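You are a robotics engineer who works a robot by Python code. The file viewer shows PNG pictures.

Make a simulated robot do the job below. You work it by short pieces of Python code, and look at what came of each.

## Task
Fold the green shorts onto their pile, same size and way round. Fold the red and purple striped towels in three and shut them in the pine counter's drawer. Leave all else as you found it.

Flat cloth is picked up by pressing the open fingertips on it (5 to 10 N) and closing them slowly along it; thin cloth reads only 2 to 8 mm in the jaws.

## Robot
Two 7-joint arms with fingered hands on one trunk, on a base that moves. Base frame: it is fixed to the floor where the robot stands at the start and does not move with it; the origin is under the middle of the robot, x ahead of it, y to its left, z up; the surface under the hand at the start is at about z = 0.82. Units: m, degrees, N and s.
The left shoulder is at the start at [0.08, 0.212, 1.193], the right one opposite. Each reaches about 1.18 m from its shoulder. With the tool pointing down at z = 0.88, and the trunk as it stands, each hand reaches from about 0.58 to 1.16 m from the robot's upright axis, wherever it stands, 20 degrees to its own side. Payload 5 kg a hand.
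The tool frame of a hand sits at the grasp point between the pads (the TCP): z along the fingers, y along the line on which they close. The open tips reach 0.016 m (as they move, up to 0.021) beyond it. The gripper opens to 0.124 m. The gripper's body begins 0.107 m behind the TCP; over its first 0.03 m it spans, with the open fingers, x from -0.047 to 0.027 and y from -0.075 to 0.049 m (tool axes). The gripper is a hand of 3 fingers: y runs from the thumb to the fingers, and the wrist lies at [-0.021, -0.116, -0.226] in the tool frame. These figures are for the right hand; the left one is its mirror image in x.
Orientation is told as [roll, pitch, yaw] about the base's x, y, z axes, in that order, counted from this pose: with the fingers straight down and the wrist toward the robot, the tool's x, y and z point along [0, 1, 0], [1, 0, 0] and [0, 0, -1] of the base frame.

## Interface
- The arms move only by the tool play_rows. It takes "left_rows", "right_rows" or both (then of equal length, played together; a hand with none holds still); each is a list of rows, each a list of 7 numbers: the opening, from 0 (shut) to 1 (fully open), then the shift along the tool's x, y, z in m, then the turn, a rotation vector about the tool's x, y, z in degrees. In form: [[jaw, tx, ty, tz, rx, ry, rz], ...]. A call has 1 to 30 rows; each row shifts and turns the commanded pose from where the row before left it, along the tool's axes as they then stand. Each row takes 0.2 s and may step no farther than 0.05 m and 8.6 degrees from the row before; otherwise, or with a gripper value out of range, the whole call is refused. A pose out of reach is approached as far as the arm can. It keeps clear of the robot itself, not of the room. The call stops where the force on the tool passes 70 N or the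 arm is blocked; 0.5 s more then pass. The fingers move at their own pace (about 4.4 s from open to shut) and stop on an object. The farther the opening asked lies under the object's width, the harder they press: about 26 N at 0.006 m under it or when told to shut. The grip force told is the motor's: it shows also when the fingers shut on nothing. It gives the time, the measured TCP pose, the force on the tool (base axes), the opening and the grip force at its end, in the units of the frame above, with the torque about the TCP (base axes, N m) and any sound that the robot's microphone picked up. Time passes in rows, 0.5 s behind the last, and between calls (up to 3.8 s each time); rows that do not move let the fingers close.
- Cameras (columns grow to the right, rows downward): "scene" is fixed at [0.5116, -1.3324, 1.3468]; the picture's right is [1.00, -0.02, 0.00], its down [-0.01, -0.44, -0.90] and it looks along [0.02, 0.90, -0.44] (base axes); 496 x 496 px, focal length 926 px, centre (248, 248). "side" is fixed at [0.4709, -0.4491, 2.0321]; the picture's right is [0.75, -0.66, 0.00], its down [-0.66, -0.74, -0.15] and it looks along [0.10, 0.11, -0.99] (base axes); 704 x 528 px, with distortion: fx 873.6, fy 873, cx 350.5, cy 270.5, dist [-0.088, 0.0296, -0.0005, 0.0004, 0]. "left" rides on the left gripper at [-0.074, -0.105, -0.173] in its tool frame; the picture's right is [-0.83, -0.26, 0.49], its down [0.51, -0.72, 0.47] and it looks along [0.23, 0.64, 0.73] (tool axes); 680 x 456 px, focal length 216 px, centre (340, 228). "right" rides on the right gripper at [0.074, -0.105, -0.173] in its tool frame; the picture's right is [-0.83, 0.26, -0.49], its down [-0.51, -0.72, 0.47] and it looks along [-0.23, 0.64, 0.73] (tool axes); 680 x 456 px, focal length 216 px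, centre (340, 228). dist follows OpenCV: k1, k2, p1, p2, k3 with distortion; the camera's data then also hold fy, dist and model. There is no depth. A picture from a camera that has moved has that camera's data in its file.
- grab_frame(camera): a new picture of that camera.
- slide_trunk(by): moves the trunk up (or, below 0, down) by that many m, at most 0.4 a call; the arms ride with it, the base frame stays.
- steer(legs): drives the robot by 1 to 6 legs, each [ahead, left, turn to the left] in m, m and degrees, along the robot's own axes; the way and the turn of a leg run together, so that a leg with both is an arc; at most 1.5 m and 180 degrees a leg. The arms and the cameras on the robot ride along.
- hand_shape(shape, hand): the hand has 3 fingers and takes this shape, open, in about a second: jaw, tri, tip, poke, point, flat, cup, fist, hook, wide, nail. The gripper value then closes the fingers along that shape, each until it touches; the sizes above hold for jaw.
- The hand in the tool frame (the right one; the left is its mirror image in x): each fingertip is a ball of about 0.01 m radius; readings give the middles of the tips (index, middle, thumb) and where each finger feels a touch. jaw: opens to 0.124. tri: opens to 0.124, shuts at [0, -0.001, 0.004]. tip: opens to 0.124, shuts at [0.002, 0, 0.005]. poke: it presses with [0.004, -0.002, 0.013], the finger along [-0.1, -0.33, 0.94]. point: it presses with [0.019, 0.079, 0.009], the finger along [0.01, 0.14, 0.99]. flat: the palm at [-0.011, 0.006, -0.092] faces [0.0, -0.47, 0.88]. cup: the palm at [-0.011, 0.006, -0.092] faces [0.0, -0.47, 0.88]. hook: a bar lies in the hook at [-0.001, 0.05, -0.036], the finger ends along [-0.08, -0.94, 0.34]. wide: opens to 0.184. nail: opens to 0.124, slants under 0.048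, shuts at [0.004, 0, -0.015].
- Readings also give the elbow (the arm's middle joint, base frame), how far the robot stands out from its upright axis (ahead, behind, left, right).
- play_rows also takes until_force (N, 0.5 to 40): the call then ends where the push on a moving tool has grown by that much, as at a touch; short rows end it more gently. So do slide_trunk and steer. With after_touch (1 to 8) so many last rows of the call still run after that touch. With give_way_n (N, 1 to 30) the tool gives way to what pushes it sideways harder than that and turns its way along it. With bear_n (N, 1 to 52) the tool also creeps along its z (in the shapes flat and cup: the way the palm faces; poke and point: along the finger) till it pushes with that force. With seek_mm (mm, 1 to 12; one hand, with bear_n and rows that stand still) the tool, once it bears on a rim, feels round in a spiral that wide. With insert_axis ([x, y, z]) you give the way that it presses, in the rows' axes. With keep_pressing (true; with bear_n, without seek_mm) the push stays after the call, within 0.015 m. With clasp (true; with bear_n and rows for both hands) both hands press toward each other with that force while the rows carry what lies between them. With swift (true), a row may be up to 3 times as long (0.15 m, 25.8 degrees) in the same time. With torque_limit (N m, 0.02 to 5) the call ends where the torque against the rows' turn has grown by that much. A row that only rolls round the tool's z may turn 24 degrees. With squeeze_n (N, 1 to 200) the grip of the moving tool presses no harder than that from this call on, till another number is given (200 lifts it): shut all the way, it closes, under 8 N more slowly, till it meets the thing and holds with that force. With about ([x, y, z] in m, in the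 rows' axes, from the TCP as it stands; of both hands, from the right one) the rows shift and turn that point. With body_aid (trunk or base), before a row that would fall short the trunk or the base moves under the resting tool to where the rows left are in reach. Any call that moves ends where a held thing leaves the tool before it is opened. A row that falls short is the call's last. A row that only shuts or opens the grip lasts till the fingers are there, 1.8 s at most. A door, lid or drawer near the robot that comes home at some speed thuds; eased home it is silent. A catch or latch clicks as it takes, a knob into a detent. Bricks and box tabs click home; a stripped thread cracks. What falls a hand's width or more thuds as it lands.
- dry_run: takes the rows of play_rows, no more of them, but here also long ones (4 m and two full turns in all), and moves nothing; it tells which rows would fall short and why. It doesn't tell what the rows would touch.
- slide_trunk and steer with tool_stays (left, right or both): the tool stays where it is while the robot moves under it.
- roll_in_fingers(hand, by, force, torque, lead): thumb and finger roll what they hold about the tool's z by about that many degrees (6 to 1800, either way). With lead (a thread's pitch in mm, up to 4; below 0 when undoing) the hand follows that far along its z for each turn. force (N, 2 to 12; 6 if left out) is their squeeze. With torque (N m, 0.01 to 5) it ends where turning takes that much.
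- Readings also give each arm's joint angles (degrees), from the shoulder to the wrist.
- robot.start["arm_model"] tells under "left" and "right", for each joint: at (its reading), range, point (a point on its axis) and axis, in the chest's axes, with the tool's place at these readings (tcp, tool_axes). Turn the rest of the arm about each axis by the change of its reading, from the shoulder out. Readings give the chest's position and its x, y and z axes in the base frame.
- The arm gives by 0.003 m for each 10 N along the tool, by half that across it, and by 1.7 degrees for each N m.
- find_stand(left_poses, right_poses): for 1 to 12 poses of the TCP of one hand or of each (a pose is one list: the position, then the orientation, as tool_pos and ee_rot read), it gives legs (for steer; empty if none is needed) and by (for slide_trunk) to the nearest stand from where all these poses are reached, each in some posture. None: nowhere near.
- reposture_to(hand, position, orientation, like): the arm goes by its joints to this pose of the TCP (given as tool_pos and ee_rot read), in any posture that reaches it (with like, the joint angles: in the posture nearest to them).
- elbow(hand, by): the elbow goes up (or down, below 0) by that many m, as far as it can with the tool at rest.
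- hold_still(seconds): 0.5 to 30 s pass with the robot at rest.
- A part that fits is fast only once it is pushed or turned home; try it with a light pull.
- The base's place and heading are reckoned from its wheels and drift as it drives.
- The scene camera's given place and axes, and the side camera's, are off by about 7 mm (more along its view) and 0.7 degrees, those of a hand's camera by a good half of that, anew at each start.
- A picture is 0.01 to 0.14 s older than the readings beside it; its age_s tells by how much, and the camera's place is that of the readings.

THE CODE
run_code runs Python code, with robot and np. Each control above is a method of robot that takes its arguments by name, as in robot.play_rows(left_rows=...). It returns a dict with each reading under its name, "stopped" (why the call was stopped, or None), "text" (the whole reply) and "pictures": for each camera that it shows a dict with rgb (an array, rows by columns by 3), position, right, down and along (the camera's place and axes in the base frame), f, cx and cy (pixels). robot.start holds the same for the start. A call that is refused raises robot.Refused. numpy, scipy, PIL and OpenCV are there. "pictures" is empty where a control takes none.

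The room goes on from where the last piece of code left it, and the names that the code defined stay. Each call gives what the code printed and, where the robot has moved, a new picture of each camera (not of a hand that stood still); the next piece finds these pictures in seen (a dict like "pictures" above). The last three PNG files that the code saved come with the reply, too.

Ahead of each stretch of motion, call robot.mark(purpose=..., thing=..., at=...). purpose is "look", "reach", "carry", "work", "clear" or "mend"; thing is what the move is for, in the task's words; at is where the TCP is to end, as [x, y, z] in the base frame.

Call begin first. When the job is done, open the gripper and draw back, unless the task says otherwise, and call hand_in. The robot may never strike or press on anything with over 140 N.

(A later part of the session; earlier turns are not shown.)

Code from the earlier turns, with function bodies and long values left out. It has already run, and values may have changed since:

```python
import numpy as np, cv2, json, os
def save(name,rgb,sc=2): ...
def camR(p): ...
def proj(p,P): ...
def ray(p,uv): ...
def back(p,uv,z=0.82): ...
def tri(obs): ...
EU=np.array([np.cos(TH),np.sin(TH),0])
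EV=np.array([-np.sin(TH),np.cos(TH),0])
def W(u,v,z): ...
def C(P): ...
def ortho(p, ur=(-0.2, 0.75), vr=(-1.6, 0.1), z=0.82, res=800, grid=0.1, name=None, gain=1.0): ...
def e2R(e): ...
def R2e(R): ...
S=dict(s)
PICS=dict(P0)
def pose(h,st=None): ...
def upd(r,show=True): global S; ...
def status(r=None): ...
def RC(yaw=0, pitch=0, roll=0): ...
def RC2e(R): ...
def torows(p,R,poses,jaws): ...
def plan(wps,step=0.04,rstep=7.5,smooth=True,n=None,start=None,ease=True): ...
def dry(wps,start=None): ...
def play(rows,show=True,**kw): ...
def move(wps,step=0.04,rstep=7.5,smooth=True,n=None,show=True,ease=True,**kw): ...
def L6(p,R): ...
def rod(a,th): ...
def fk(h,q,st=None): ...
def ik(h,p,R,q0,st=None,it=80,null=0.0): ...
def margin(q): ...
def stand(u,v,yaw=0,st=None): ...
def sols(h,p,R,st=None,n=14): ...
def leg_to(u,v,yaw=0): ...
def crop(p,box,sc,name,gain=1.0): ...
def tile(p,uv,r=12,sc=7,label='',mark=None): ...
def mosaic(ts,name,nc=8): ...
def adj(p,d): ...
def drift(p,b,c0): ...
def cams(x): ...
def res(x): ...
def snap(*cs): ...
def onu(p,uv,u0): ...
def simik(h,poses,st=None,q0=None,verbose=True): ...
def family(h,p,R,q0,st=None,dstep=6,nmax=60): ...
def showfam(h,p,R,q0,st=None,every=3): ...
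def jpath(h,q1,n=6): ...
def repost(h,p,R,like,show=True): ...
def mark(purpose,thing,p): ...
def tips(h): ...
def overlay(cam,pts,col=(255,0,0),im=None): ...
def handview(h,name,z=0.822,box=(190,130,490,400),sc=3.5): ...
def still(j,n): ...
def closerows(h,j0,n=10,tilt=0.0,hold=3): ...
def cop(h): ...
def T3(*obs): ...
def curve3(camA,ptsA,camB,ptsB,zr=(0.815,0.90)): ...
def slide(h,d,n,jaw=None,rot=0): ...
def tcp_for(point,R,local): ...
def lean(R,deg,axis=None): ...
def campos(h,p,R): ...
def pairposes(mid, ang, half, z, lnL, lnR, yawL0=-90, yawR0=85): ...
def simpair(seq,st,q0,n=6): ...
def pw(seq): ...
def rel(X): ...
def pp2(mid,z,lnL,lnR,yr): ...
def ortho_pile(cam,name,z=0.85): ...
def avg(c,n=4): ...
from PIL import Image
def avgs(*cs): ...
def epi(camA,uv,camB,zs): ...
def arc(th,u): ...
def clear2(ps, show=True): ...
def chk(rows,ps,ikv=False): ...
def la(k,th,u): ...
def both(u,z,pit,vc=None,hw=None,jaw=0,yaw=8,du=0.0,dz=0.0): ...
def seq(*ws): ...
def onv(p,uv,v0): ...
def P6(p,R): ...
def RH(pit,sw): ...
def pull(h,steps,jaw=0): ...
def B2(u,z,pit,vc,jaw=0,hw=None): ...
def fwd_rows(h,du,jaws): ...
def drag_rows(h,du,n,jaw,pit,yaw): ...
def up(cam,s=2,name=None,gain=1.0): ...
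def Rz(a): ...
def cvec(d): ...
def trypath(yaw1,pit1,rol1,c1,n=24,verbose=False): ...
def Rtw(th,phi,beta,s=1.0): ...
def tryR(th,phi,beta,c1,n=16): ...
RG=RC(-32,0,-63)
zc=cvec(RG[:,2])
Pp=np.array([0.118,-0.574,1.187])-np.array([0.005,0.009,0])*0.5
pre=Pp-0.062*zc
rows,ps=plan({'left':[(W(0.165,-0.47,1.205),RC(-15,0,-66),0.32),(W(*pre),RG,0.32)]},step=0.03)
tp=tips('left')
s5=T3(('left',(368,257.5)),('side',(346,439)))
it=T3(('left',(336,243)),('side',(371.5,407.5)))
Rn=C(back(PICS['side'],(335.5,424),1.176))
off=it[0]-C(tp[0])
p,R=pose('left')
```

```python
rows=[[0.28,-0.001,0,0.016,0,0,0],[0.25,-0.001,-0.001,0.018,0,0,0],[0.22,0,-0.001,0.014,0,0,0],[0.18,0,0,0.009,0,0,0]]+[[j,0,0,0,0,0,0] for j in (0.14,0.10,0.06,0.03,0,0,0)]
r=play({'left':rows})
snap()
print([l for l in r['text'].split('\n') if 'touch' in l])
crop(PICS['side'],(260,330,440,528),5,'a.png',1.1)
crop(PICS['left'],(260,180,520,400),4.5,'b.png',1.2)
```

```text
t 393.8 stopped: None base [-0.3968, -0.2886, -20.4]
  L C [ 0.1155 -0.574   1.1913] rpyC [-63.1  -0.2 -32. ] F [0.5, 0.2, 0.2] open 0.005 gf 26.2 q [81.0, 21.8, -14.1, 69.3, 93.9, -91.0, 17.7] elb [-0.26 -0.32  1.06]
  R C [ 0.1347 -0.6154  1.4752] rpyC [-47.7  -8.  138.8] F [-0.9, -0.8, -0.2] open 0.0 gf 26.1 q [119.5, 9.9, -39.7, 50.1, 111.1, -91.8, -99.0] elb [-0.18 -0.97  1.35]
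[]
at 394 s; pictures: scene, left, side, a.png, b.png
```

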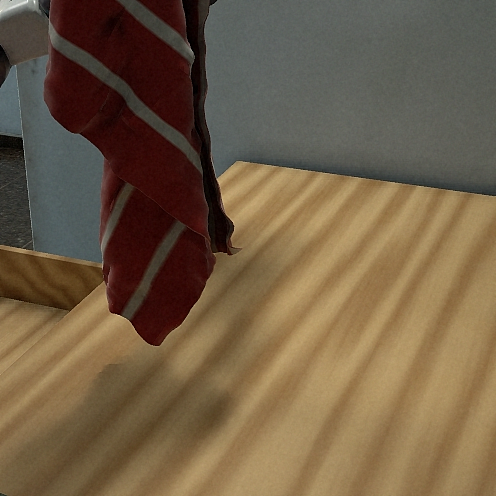

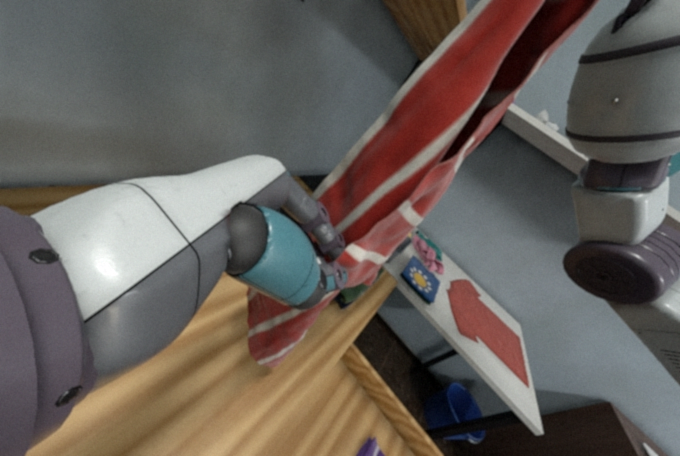

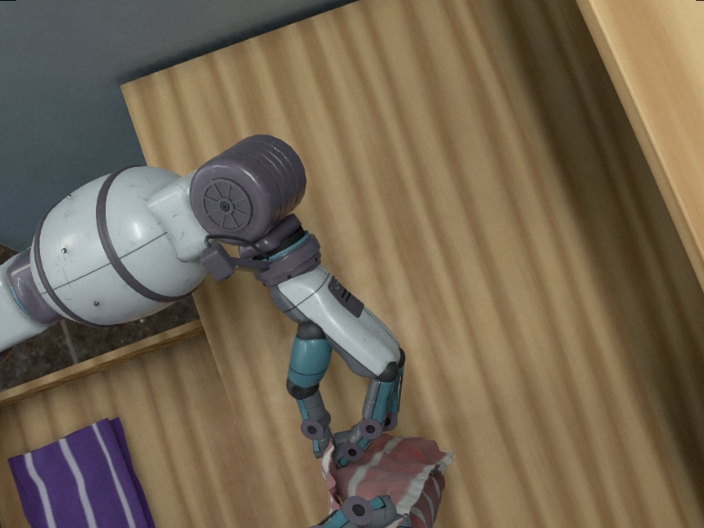

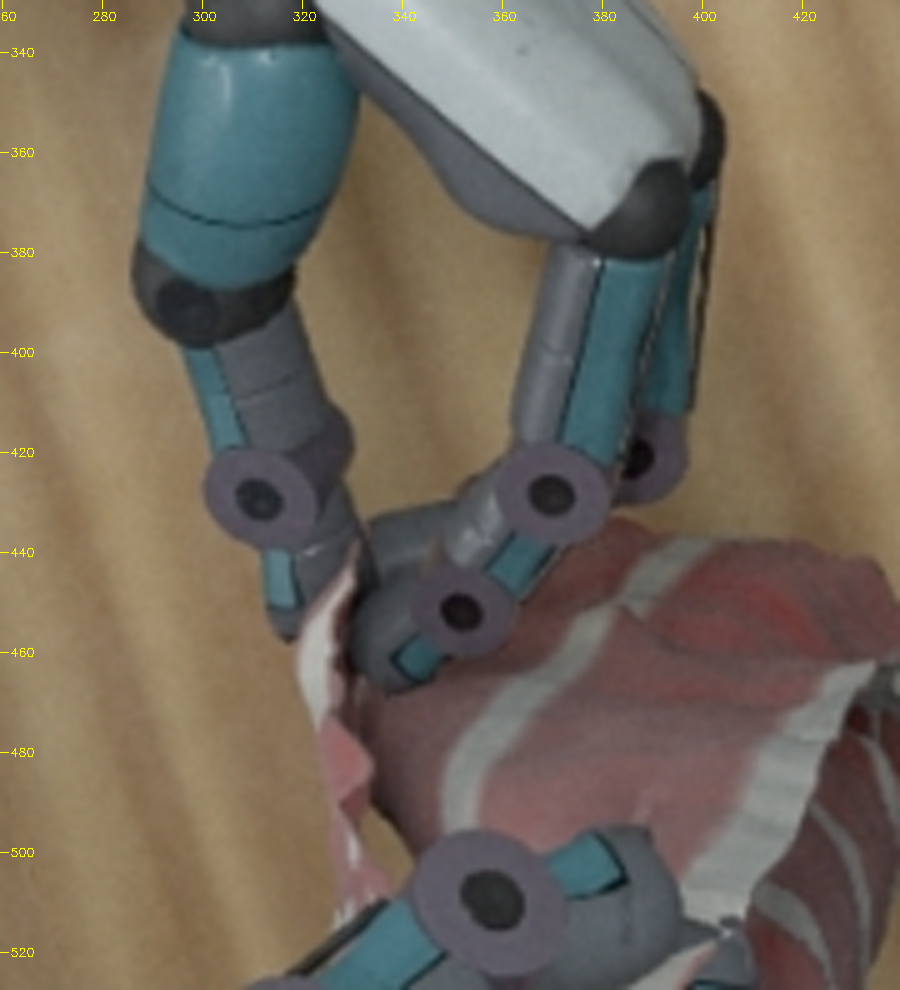

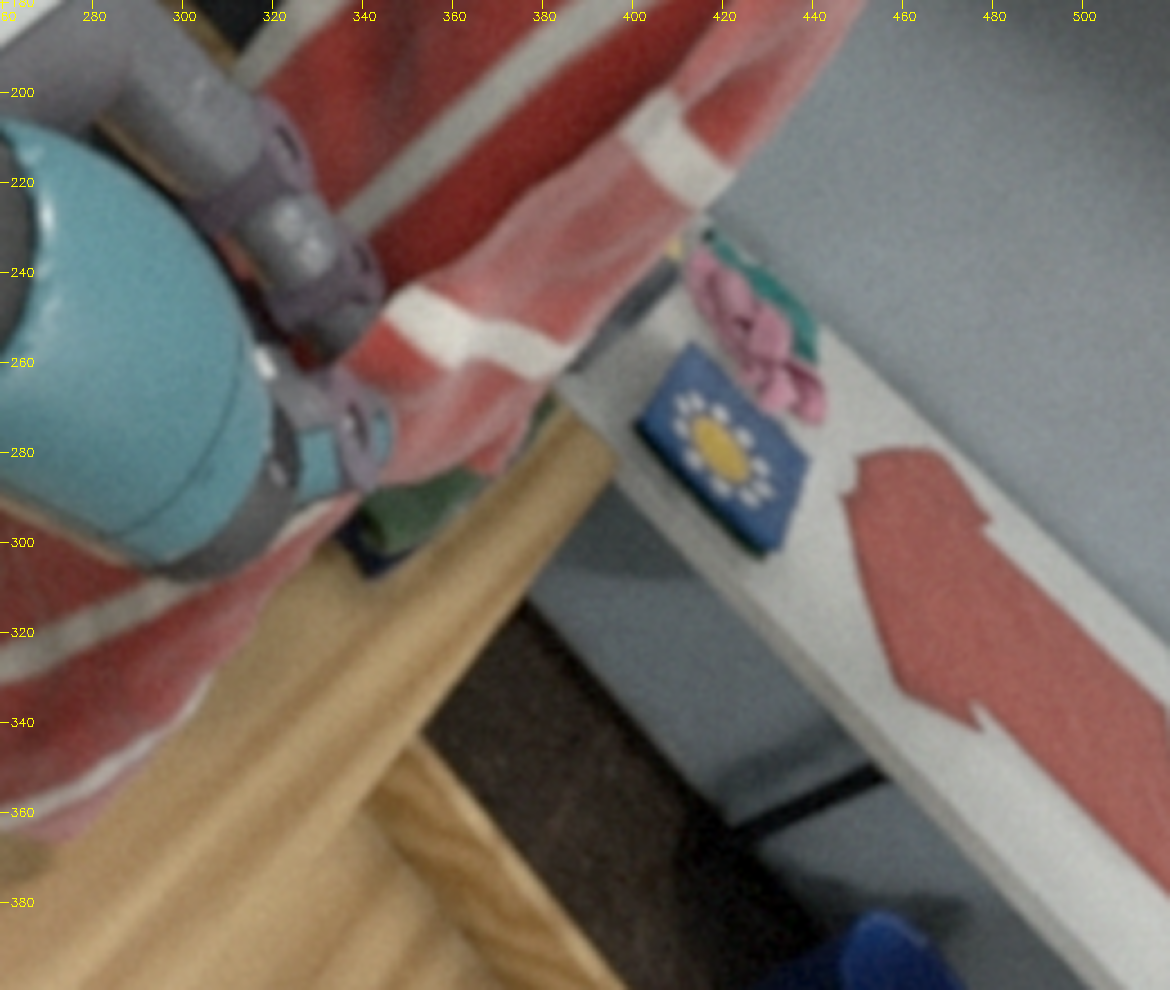

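```python
print('start',C(np.zeros(3)))
print({k:S[k] for k in S if 'stand' in k or 'out' in k})
print(r['text'])
avgs('left','right')
a=ortho(PICS['left'],(-2.2,0.2),(-2.4,0.6),0.0,250,0.2,None,1.8); b=ortho(PICS['right'],(-2.2,0.2),(-2.4,0.6),0.0,250,0.2,None,1.8)
Image.fromarray(np.hstack([a,b])).save('a.png')
up('left',2,gain=1.6); up('right',2,gain=1.4)
```

```text
start [-0.4471 -0.2918  0.    ]
{'stands out': [0.93, 0.26, 0.48, 0.37], "left joints allow a turn about the tool's z of": [70.0, -110.0], "right joints allow a turn about the tool's z of": [250.0, -80.0]}
time_s: 393.8
left_tool_pos: [0.4233, -0.4658, 1.1913]
left_ee_rot: [-63.1, -0.2, -53.1]
left_ft_force: [0.5, 0.2, 0.2]
left_mean force: [0.5, 0.17, 0.16]
left_moment: [0.02, 0.02, -0.05]
left_opening: 0.005
left_gripper_force: 26.2
left_shape: jaw
left_fingertips: [[-0.0092, 0.0108, 0.0032], [0.015, 0.0072, 0.0031], [-0.001, -0.0053, 0.0003]]
left_joint angles: [81.0, 21.8, -14.1, 69.3, 93.9, -91.0, 17.7]
left_elbow: [0.1651, -0.0931, 1.0631]
right_tool_pos: [0.4263, -0.5113, 1.4752]
right_ee_rot: [-47.7, -8.0, 117.7]
right_ft_force: [-0.9, -0.8, -0.2]
right_mean force: [-0.59, -0.63, -0.12]
right_moment: [0.07, -0.06, -0.14]
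right_opening: 0.0
right_gripper_force: 26.1
right_shape: jaw
right_fingertips: [[0.0085, 0.0019, 0.0037], [-0.0149, 0.0067, 0.0059], [-0.0059, -0.0053, 0.0022]]
right_joint angles: [119.5, 9.9, -39.7, 50.1, 111.1, -91.8, -99.0]
right_elbow: [0.0089, -0.7311, 1.3499]
left joints allow a turn about the tool's z of: [70.0, -110.0]
trunk travel left (down, up): [-0.467, 0.096]
robot x, y, heading: [-0.3968, -0.2886, -20.4]
stands out: [0.93, 0.26, 0.48, 0.37]
chest position: [-0.3551, -0.3076, 1.284]
chest axes: [[0.858, -0.3165, -0.4046], [0.3461, 0.9382, 0.0], [0.3796, -0.14, 0.9145]]
at 394 s; pictures: a.png, left_u.png, right_u.png
```

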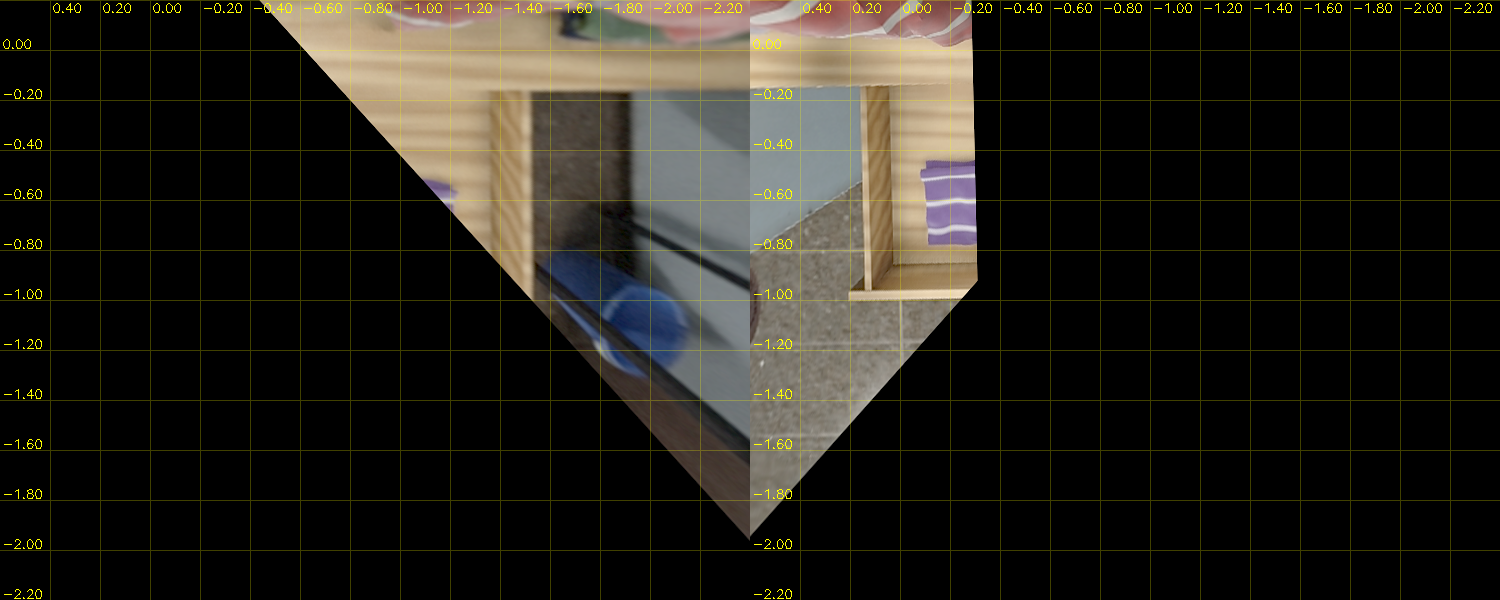

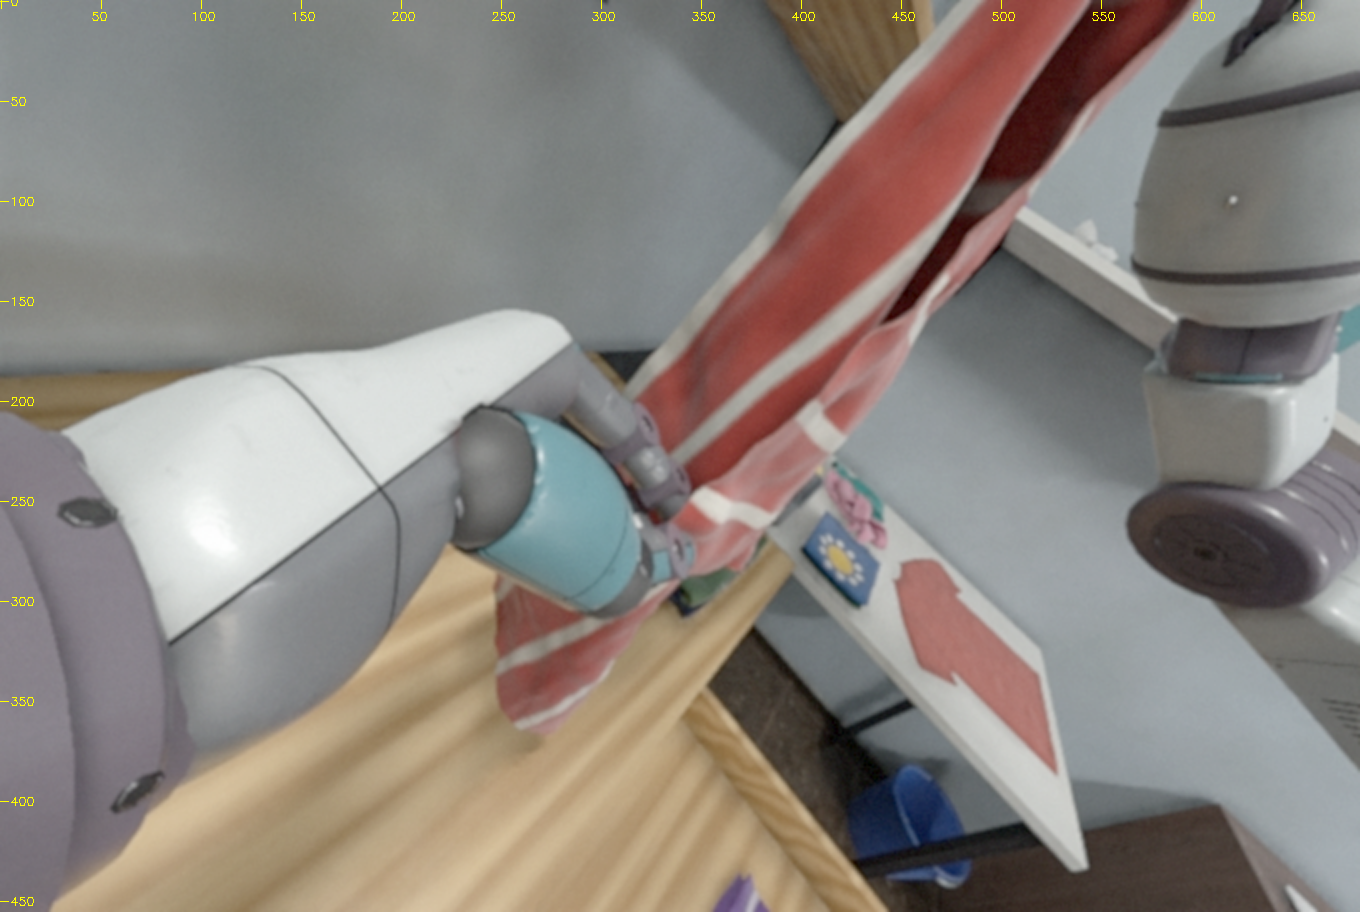

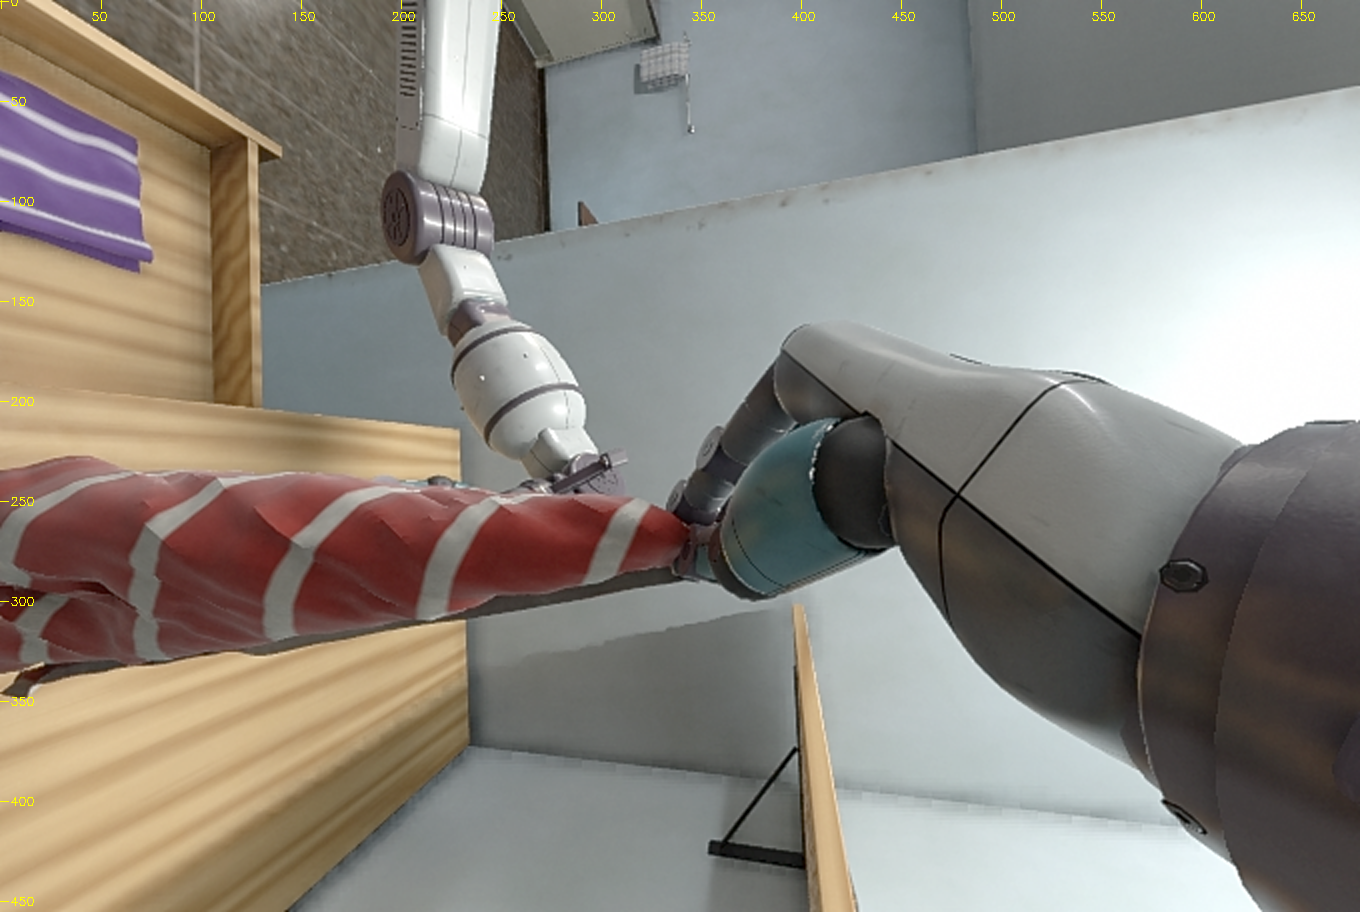

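```python
wR=[(W(0.14,-0.64,1.475),Rtw(115,48,-8,0.62),0),(W(0.145,-0.70,1.46),Rtw(115,48,-8,0.25),0),(W(0.15,-0.76,1.40),RC(8,-30,-14),0)]
wL=[(W(0.12,-0.4975,1.228),RC(-22,-5,-50),0),(W(0.135,-0.458,1.309),RC(-14,-18,-28),0),(W(0.15,-0.472,1.40),RC(-8,-30,0),0)]
rows,ps=plan({'left':wL,'right':wR},rstep=6.8); chk(rows,ps,True)
print(np.round([np.linalg.norm(a[0]-b[0]) for a,b in zip(ps['left'],ps['right'])],3))
print(clear2(ps,False).round(3))
```

```text
20 rows: ['every row is in reach']
min hand clearance 0.101
    l [ 81.  23. -14.  70.  93. -91.  18.] 0.0001 [-0.26 -0.31  1.06]
    l [ 81.  27. -13.  75.  89. -89.  18.] 0.0001 [-0.28 -0.28  1.07]
    l [ 82.  31. -14.  81.  83. -86.  18.] 0.0 [-0.29 -0.25  1.09]
    l [ 85.  34. -16.  87.  74. -82.  18.] 0.0 [-0.29 -0.23  1.11]
    l [ 92.  36. -22.  95.  56. -81.  22.] 0.0 [-0.28 -0.22  1.16]
    l [ 98.  35. -30.  99.  41. -83.  25.] 0.0 [-0.26 -0.23  1.2 ]
left q end [ 98.  35. -30.  99.  41. -83.  25.] elbow v -0.31 -0.22 zmin 1.06 err 0.0002
    r [119.  11. -40.  53. 110. -89. -95.] 0.0 [-0.18 -0.98  1.34]
    r [117.  18. -45.  68. 100. -74. -64.] 0.0 [-0.18 -1.03  1.33]
    r [119.  23. -51.  78.  85. -66. -31.] 0.0 [-0.2  -1.07  1.34]
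    r [120.  28. -56.  88.  66. -66.   4.] 0.0 [-0.21 -1.11  1.34]
    r [120.  30. -61.  95.  46. -78.  33.] 0.0 [-0.22 -1.12  1.34]
    r [119.  30. -65.  98.  35. -89.  47.] 0.0 [-0.21 -1.12  1.33]
right q end [119.  30. -65.  98.  35. -89.  47.] elbow v -1.12 -0.98 zmin 1.33 err 0.0
[0.288 0.288 0.287 0.287 0.286 0.286 0.286 0.286 0.285 0.285 0.285 0.285
 0.285 0.285 0.285 0.283 0.282 0.282 0.285 0.288]
[0.205 0.212 0.213 0.214 0.214 0.215 0.216 0.216 0.216 0.217 0.219 0.222
 0.225 0.227 0.226 0.222 0.187 0.151 0.118 0.101]
at 394 s; pictures: scene, side
```

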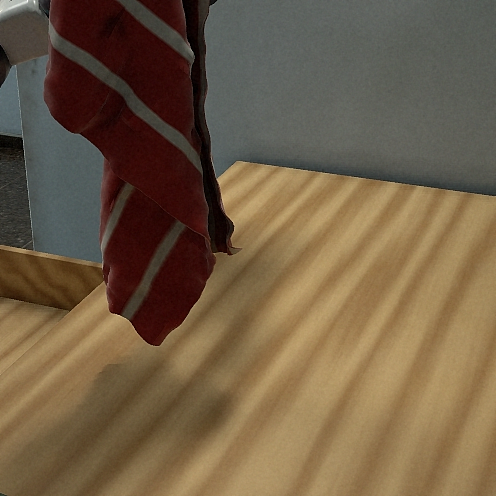

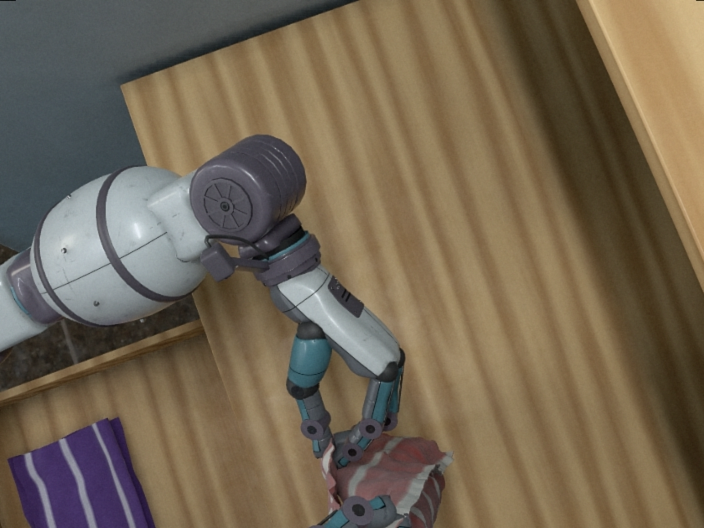

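```python
mark('work','red striped towel',W(0.15,-0.472,1.40))
r=play(rows)
snap()
up('left',1.6,gain=1.2); up('right',1.6,gain=1.2)
```

```text
t 398.6 stopped: None base [-0.3968, -0.2886, -20.3]
  L C [ 0.1505 -0.4727  1.4001] rpyC [  0.1 -30.1  -8. ] F [0.4, -0.3, -0.1] open 0.0022 gf 25.7 q [98.2, 35.4, -30.0, 98.9, 41.3, -83.2, 25.4] elb [-0.26 -0.23  1.2 ]
  R C [ 0.1494 -0.7602  1.4002] rpyC [-13.9 -30.3   8. ] F [-0.4, 0.0, -0.2] open 0.0 gf 26.0 q [118.8, 29.5, -63.9, 98.5, 34.2, -88.9, 47.1] elb [-0.21 -1.12  1.33]
at 399 s; pictures: scene, right, left, side, left_u.png, right_u.png
```

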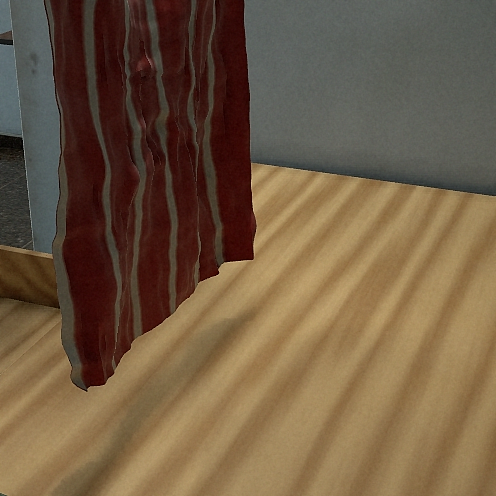

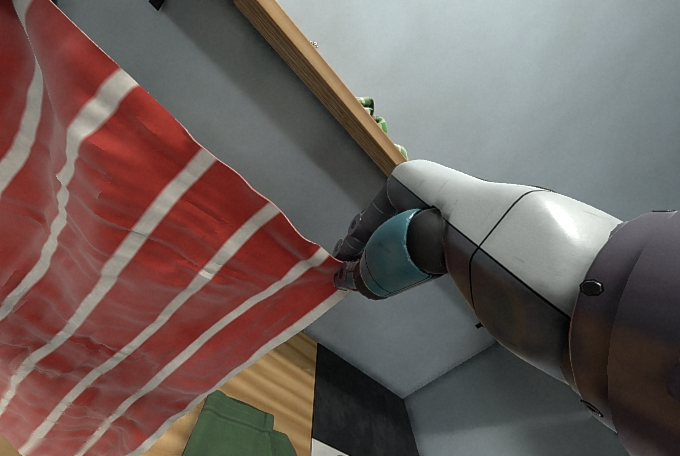

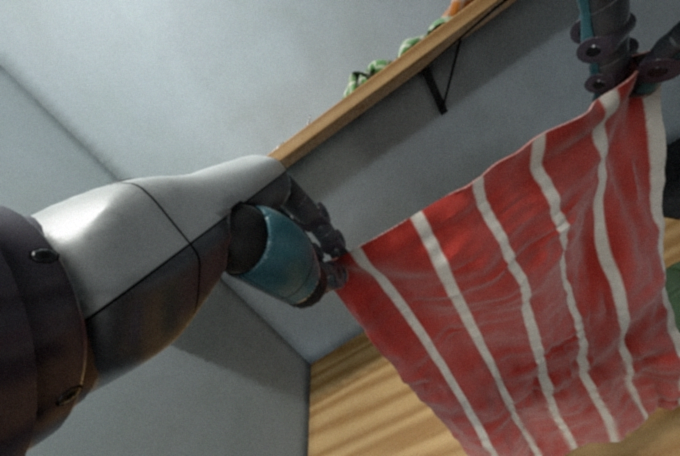

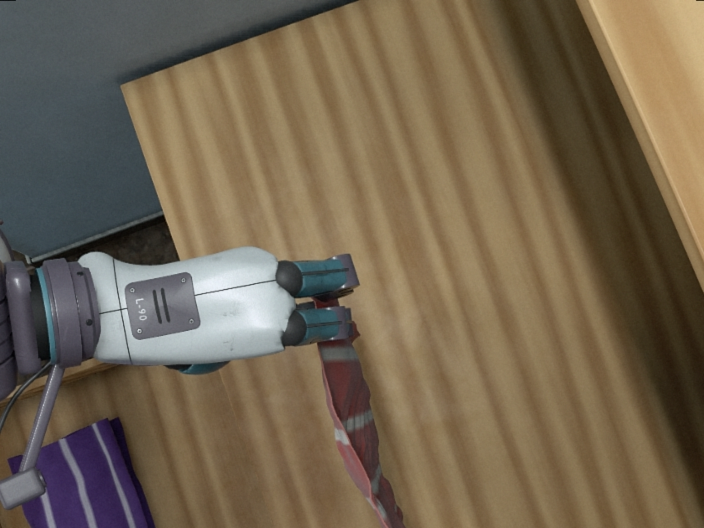

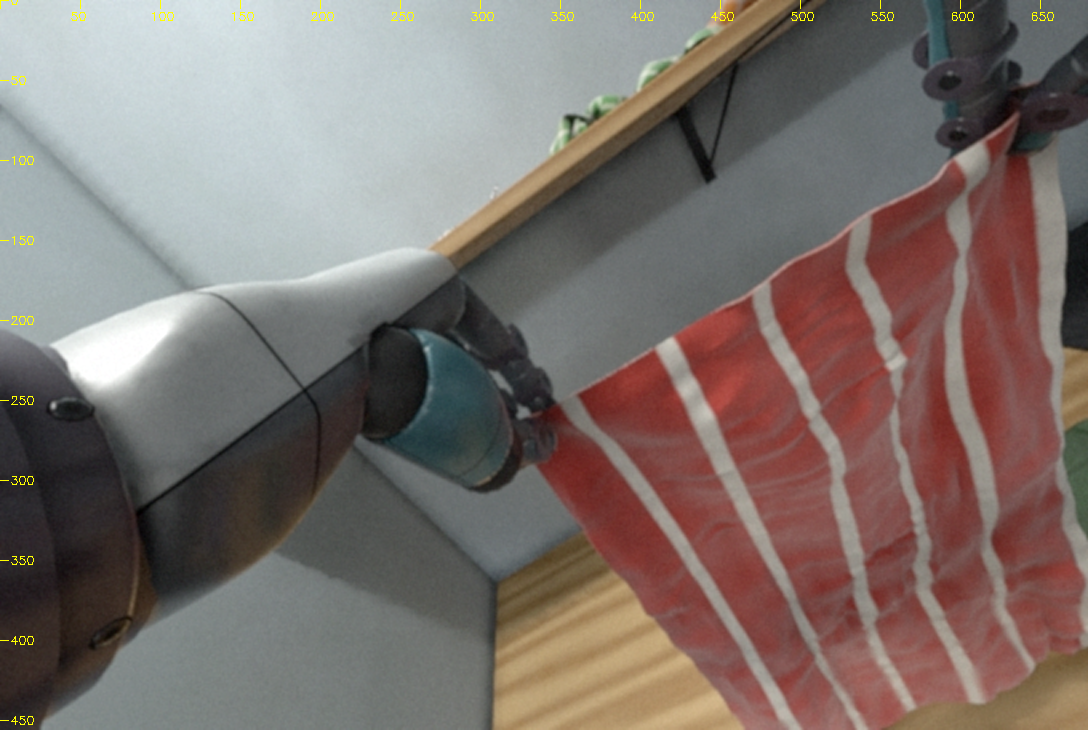

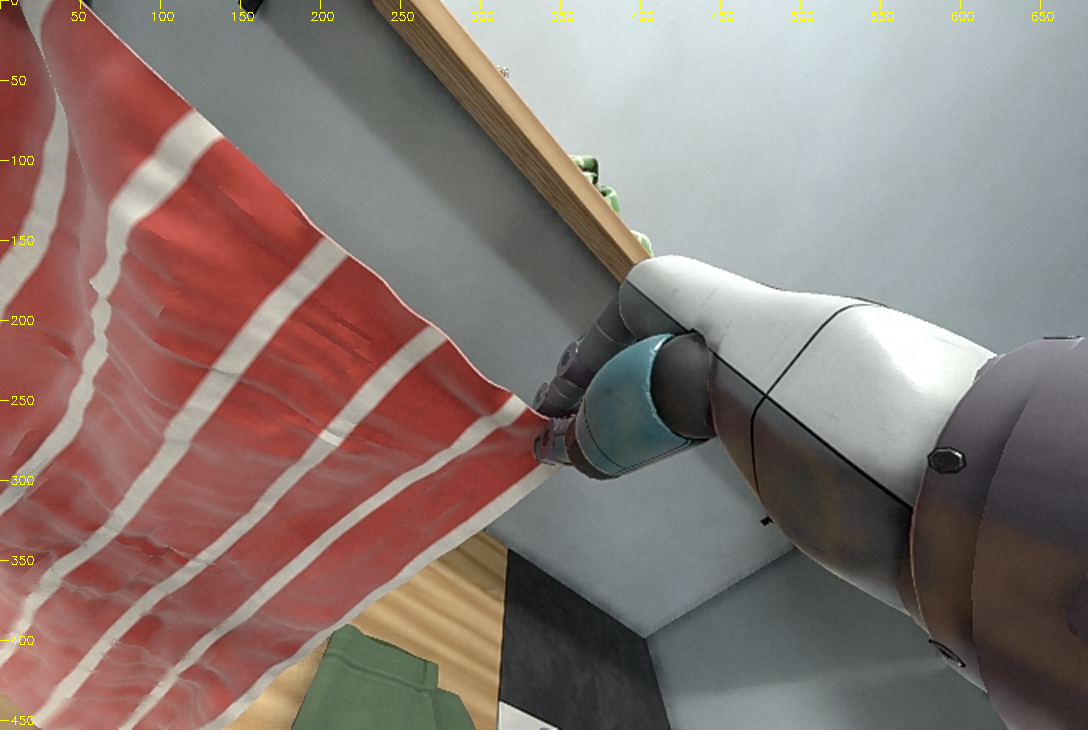

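```python
snap()
crop(PICS['scene'],(30,200,290,420),4,'a.png',1.5)
crop(PICS['left'],(320,40,680,456),2.6,'b.png',1.2)
crop(PICS['right'],(0,0,380,456),2.4,'c.png',1.2)
```

```text
at 402 s; pictures: a.png, b.png, c.png
```

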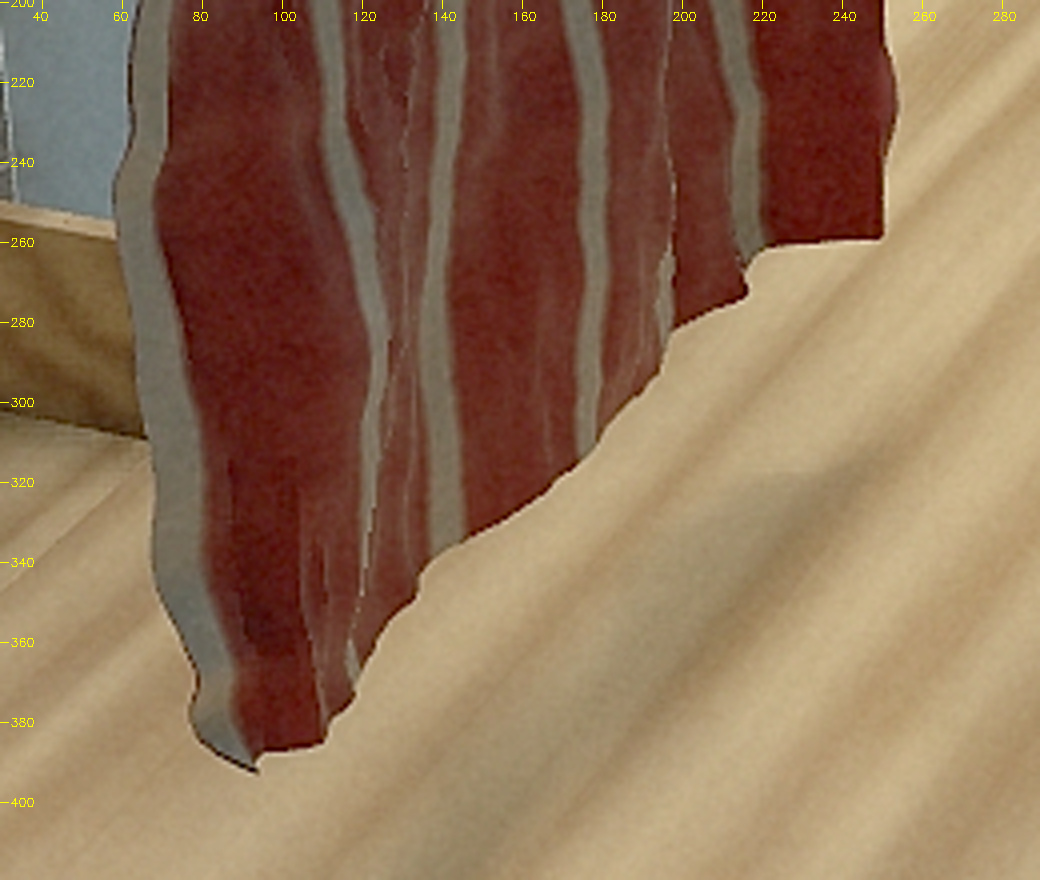

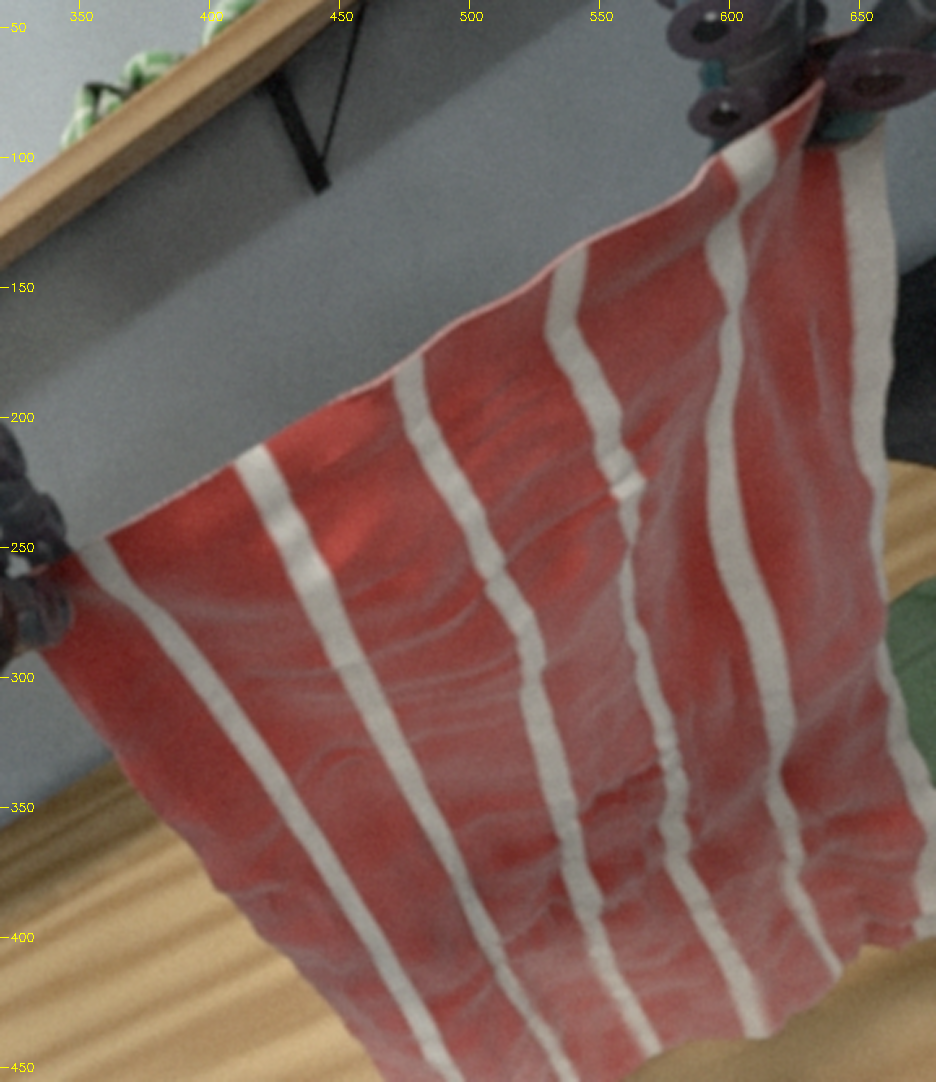

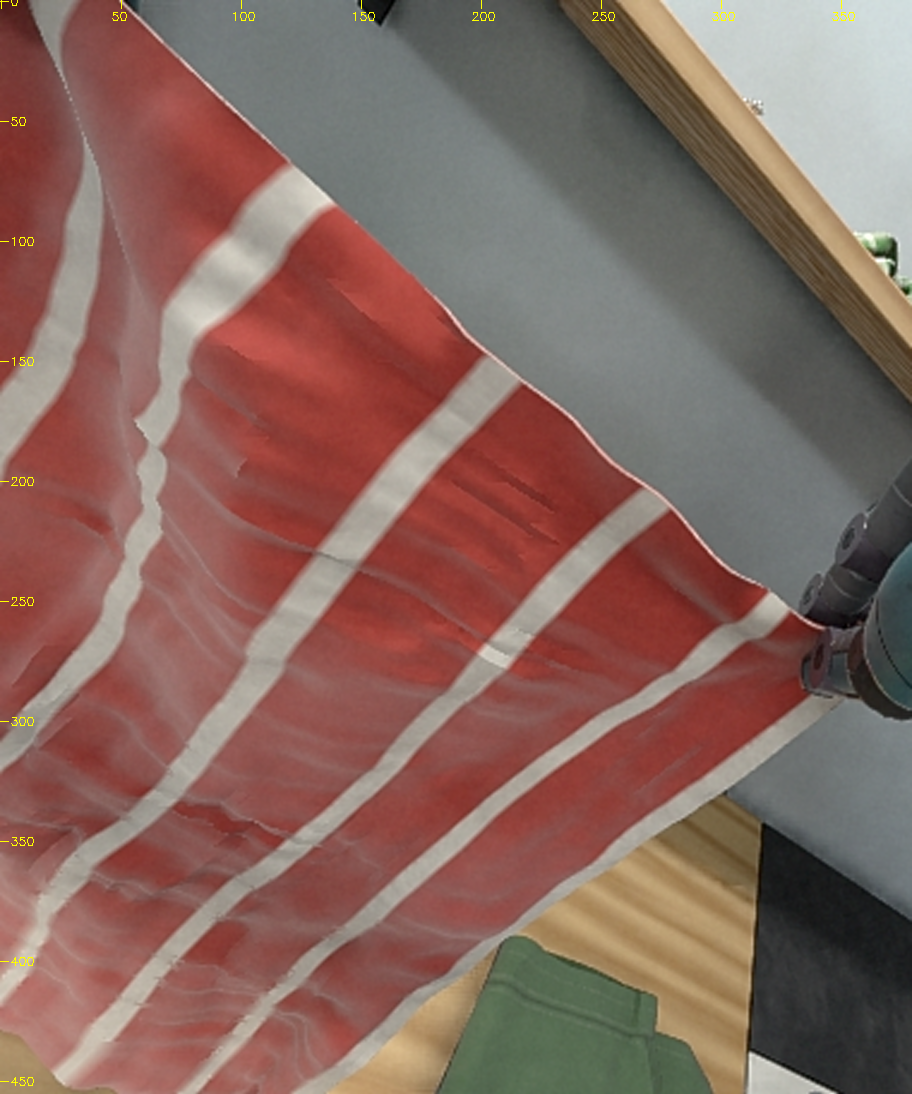

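```python
for nm,obs in [('s2 bottom',[('scene',(117,370)),('left',(641,413))]),('s3 bottom',[('scene',(141,336)),('left',(612,438)),('right',(26,448))]),('s4 bottom',[('scene',(176,313)),('left',(571,444))]),('Q',[('scene',(88,388)),('left',(677,398))])]:
    print(nm,T3(*obs))
for v in (-0.44,-0.45,-0.46): print('S',onv(PICS['scene'],(250,259),v))
top=[T3(('left',a),('right',b))[0] for a,b in [((607,94),(322,250)),((539,137),(271,207)),((477,178),(209,152)),((415,214),(129,76))]]
top=np.array(top); print(top); print(np.linalg.norm(np.diff(top,axis=0),axis=1))
print(C(pose('right')[0]),C(pose('left')[0]))
```

```text
s2 bottom (array([ 0.1536, -0.7127,  0.891 ]), array([0.0008, 0.0008]))
s3 bottom (array([ 0.145 , -0.6536,  0.8895]), array([0.0032, 0.0023, 0.0049]))
s4 bottom (array([ 0.1584, -0.5959,  0.8884]), array([0.0008, 0.0008]))
Q (array([ 0.15  , -0.7622,  0.9019]), array([0.0011, 0.0011]))
S [ 0.1827 -0.44    0.8814]
S [ 0.1863 -0.45    0.8866]
S [ 0.1899 -0.46    0.8919]
[[ 0.1446 -0.7332  1.4046]
 [ 0.1434 -0.6742  1.4051]
 [ 0.1393 -0.615   1.407 ]
 [ 0.1335 -0.5562  1.4129]]
[0.059  0.0594 0.0594]
[ 0.1494 -0.7602  1.4002] [ 0.1505 -0.4727  1.4001]
at 402 s; pictures: none, as the robot has not moved
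```

```python
VC=-0.612; HW=0.145
def bothr(u,z,pit,jaw=0,yaw=8,sh=-14,du=0.0,dz=0.0,vc=None,hw=None):
    d=both(u,z,pit,vc,hw,jaw,yaw,du,dz); d['right']=(d['right'][0],RC(yaw,pit,sh),jaw); return d
PATH=[(-0.08,1.36,-30),(-0.06,1.28,-32),(-0.02,1.235,-36),(-0.065,1.20,-40),(-0.13,1.14,-42),(-0.22,1.075,-42),(-0.275,1.056,-42),(-0.19,1.042,-38),(-0.115,0.966,-30),(-0.03,0.876,-25),(-0.08,0.829,-28),(-0.14,0.774,-30),(-0.172,0.752,-30),(-0.215,0.757,-25)]
for d in (0.18,0.25,0.32):
    st=dict(S); st['chest position']=list(np.array(S['chest position'])-d*EU+0.07*EV)
    print('back',d)
    for h in ('left','right'):
        ws=[bothr(0.15-d,1.40,-30)]+[bothr(*x) for x in PATH]
        _,ps=plan({h:[w[h] for w in ws[1:]]},start={h:ws[0][h][:2]})
        o=simik(h,[ws[0][h][:2]]+ps[h],st=st,verbose=False)
        Q=np.array([x[0] for x in o]); el=np.array([x[2] for x in o])
        print('  ',h,'err',round(max(x[1] for x in o),4),'qmin',Q.min(0).round(0),'qmax',Q.max(0).round(0),'el',el.min(0).round(2),el.max(0).round(2))
```

```text
back 0.18
   left err 0.0 qmin [ 33.  31. -41.  99. -10. -88.  30.] qmax [100.  50. -29. 144.  38. -40.  54.] el [-0.75 -0.19  0.89] [-0.42 -0.07  1.2 ]
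   right err 0.0 qmin [ 69.  36. -86. 100. -20. -94.  44.] qmax [118.  52. -62. 144.  37. -65.  83.] el [-0.56 -1.2   1.02] [-0.42 -1.1   1.32]
back 0.25
   left err 0.0001 qmin [ 40.  30. -42.  87.  -5. -85.  29.] qmax [100.  45. -30. 135.  37. -37.  50.] el [-0.77 -0.2   0.89] [-0.49 -0.1   1.2 ]
   right err 0.0001 qmin [ 70.  34. -82.  88. -17. -87.  44.] qmax [118.  50. -62. 135.  37. -58.  81.] el [-0.61 -1.19  1.01] [-0.49 -1.08  1.32]
back 0.32
   left err 0.0001 qmin [ 47.  25. -43.  73.  -1. -85.  25.] qmax [100.  41. -31. 125.  37. -34.  45.] el [-0.79 -0.24  0.9 ] [-0.55 -0.12  1.2 ]
   right err 0.0001 qmin [ 72.  28. -78.  74. -15. -86.  41.] qmax [118.  47. -62. 125.  37. -51.  78.] el [-0.66 -1.17  1.01] [-0.54 -1.04  1.32]
at 402 s; pictures: none, as the robot has not moved
```

```python
lg=leg_to(-0.953,-0.695,0.6); print(lg)
mark('carry','red striped towel',W(-0.09,-0.465,1.40))
t0=S['time_s']
r=robot.steer(legs=[lg]); upd(r,False); status(r); print(r['text'][:300])
snap()
up('left',1.6,gain=1.2); up('right',1.6,gain=1.2); up('side',1.5)
```

```text
[-0.23945162781639623, 0.011851454985464732, -0.1999999999999993]
t 404.5 stopped: None base [-0.6201, -0.1988, -20.6]
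  L C [-0.0918 -0.4683  1.4006] rpyC [ -0.  -29.9  -8.4] F [0.5, -0.3, 0.0] open 0.0022 gf 26.1 q [98.3, 35.4, -30.0, 98.7, 41.6, -83.3, 25.2] elb [-0.5  -0.22  1.2 ]
  R C [-0.0938 -0.756   1.4008] rpyC [-14.  -30.2   7.8] F [-0.3, 0.2, -0.7] open 0.0 gf 26.1 q [118.8, 29.5, -64.0, 98.4, 34.3, -88.9, 47.0] elb [-0.46 -1.11  1.33]
time_s: 404.5
left_tool_pos: [0.268, -0.2926, 1.4006]
left_ee_rot: [0.0, -29.9, -29.5]
left_ft_force: [0.5, -0.3, 0.0]
left_moment: [0.03, 0.07, -0.05]
left_opening: 0.0022
left_gripper_force: 26.1
left_shape: jaw
left_fingertips: [[-0.0096, 0.0094, 0.0043], [0.0159, 0.0058, 0.0018], [-0.001, -0.005
at 405 s; pictures: scene, right, left, side, left_u.png, right_u.png, side_u.png
```

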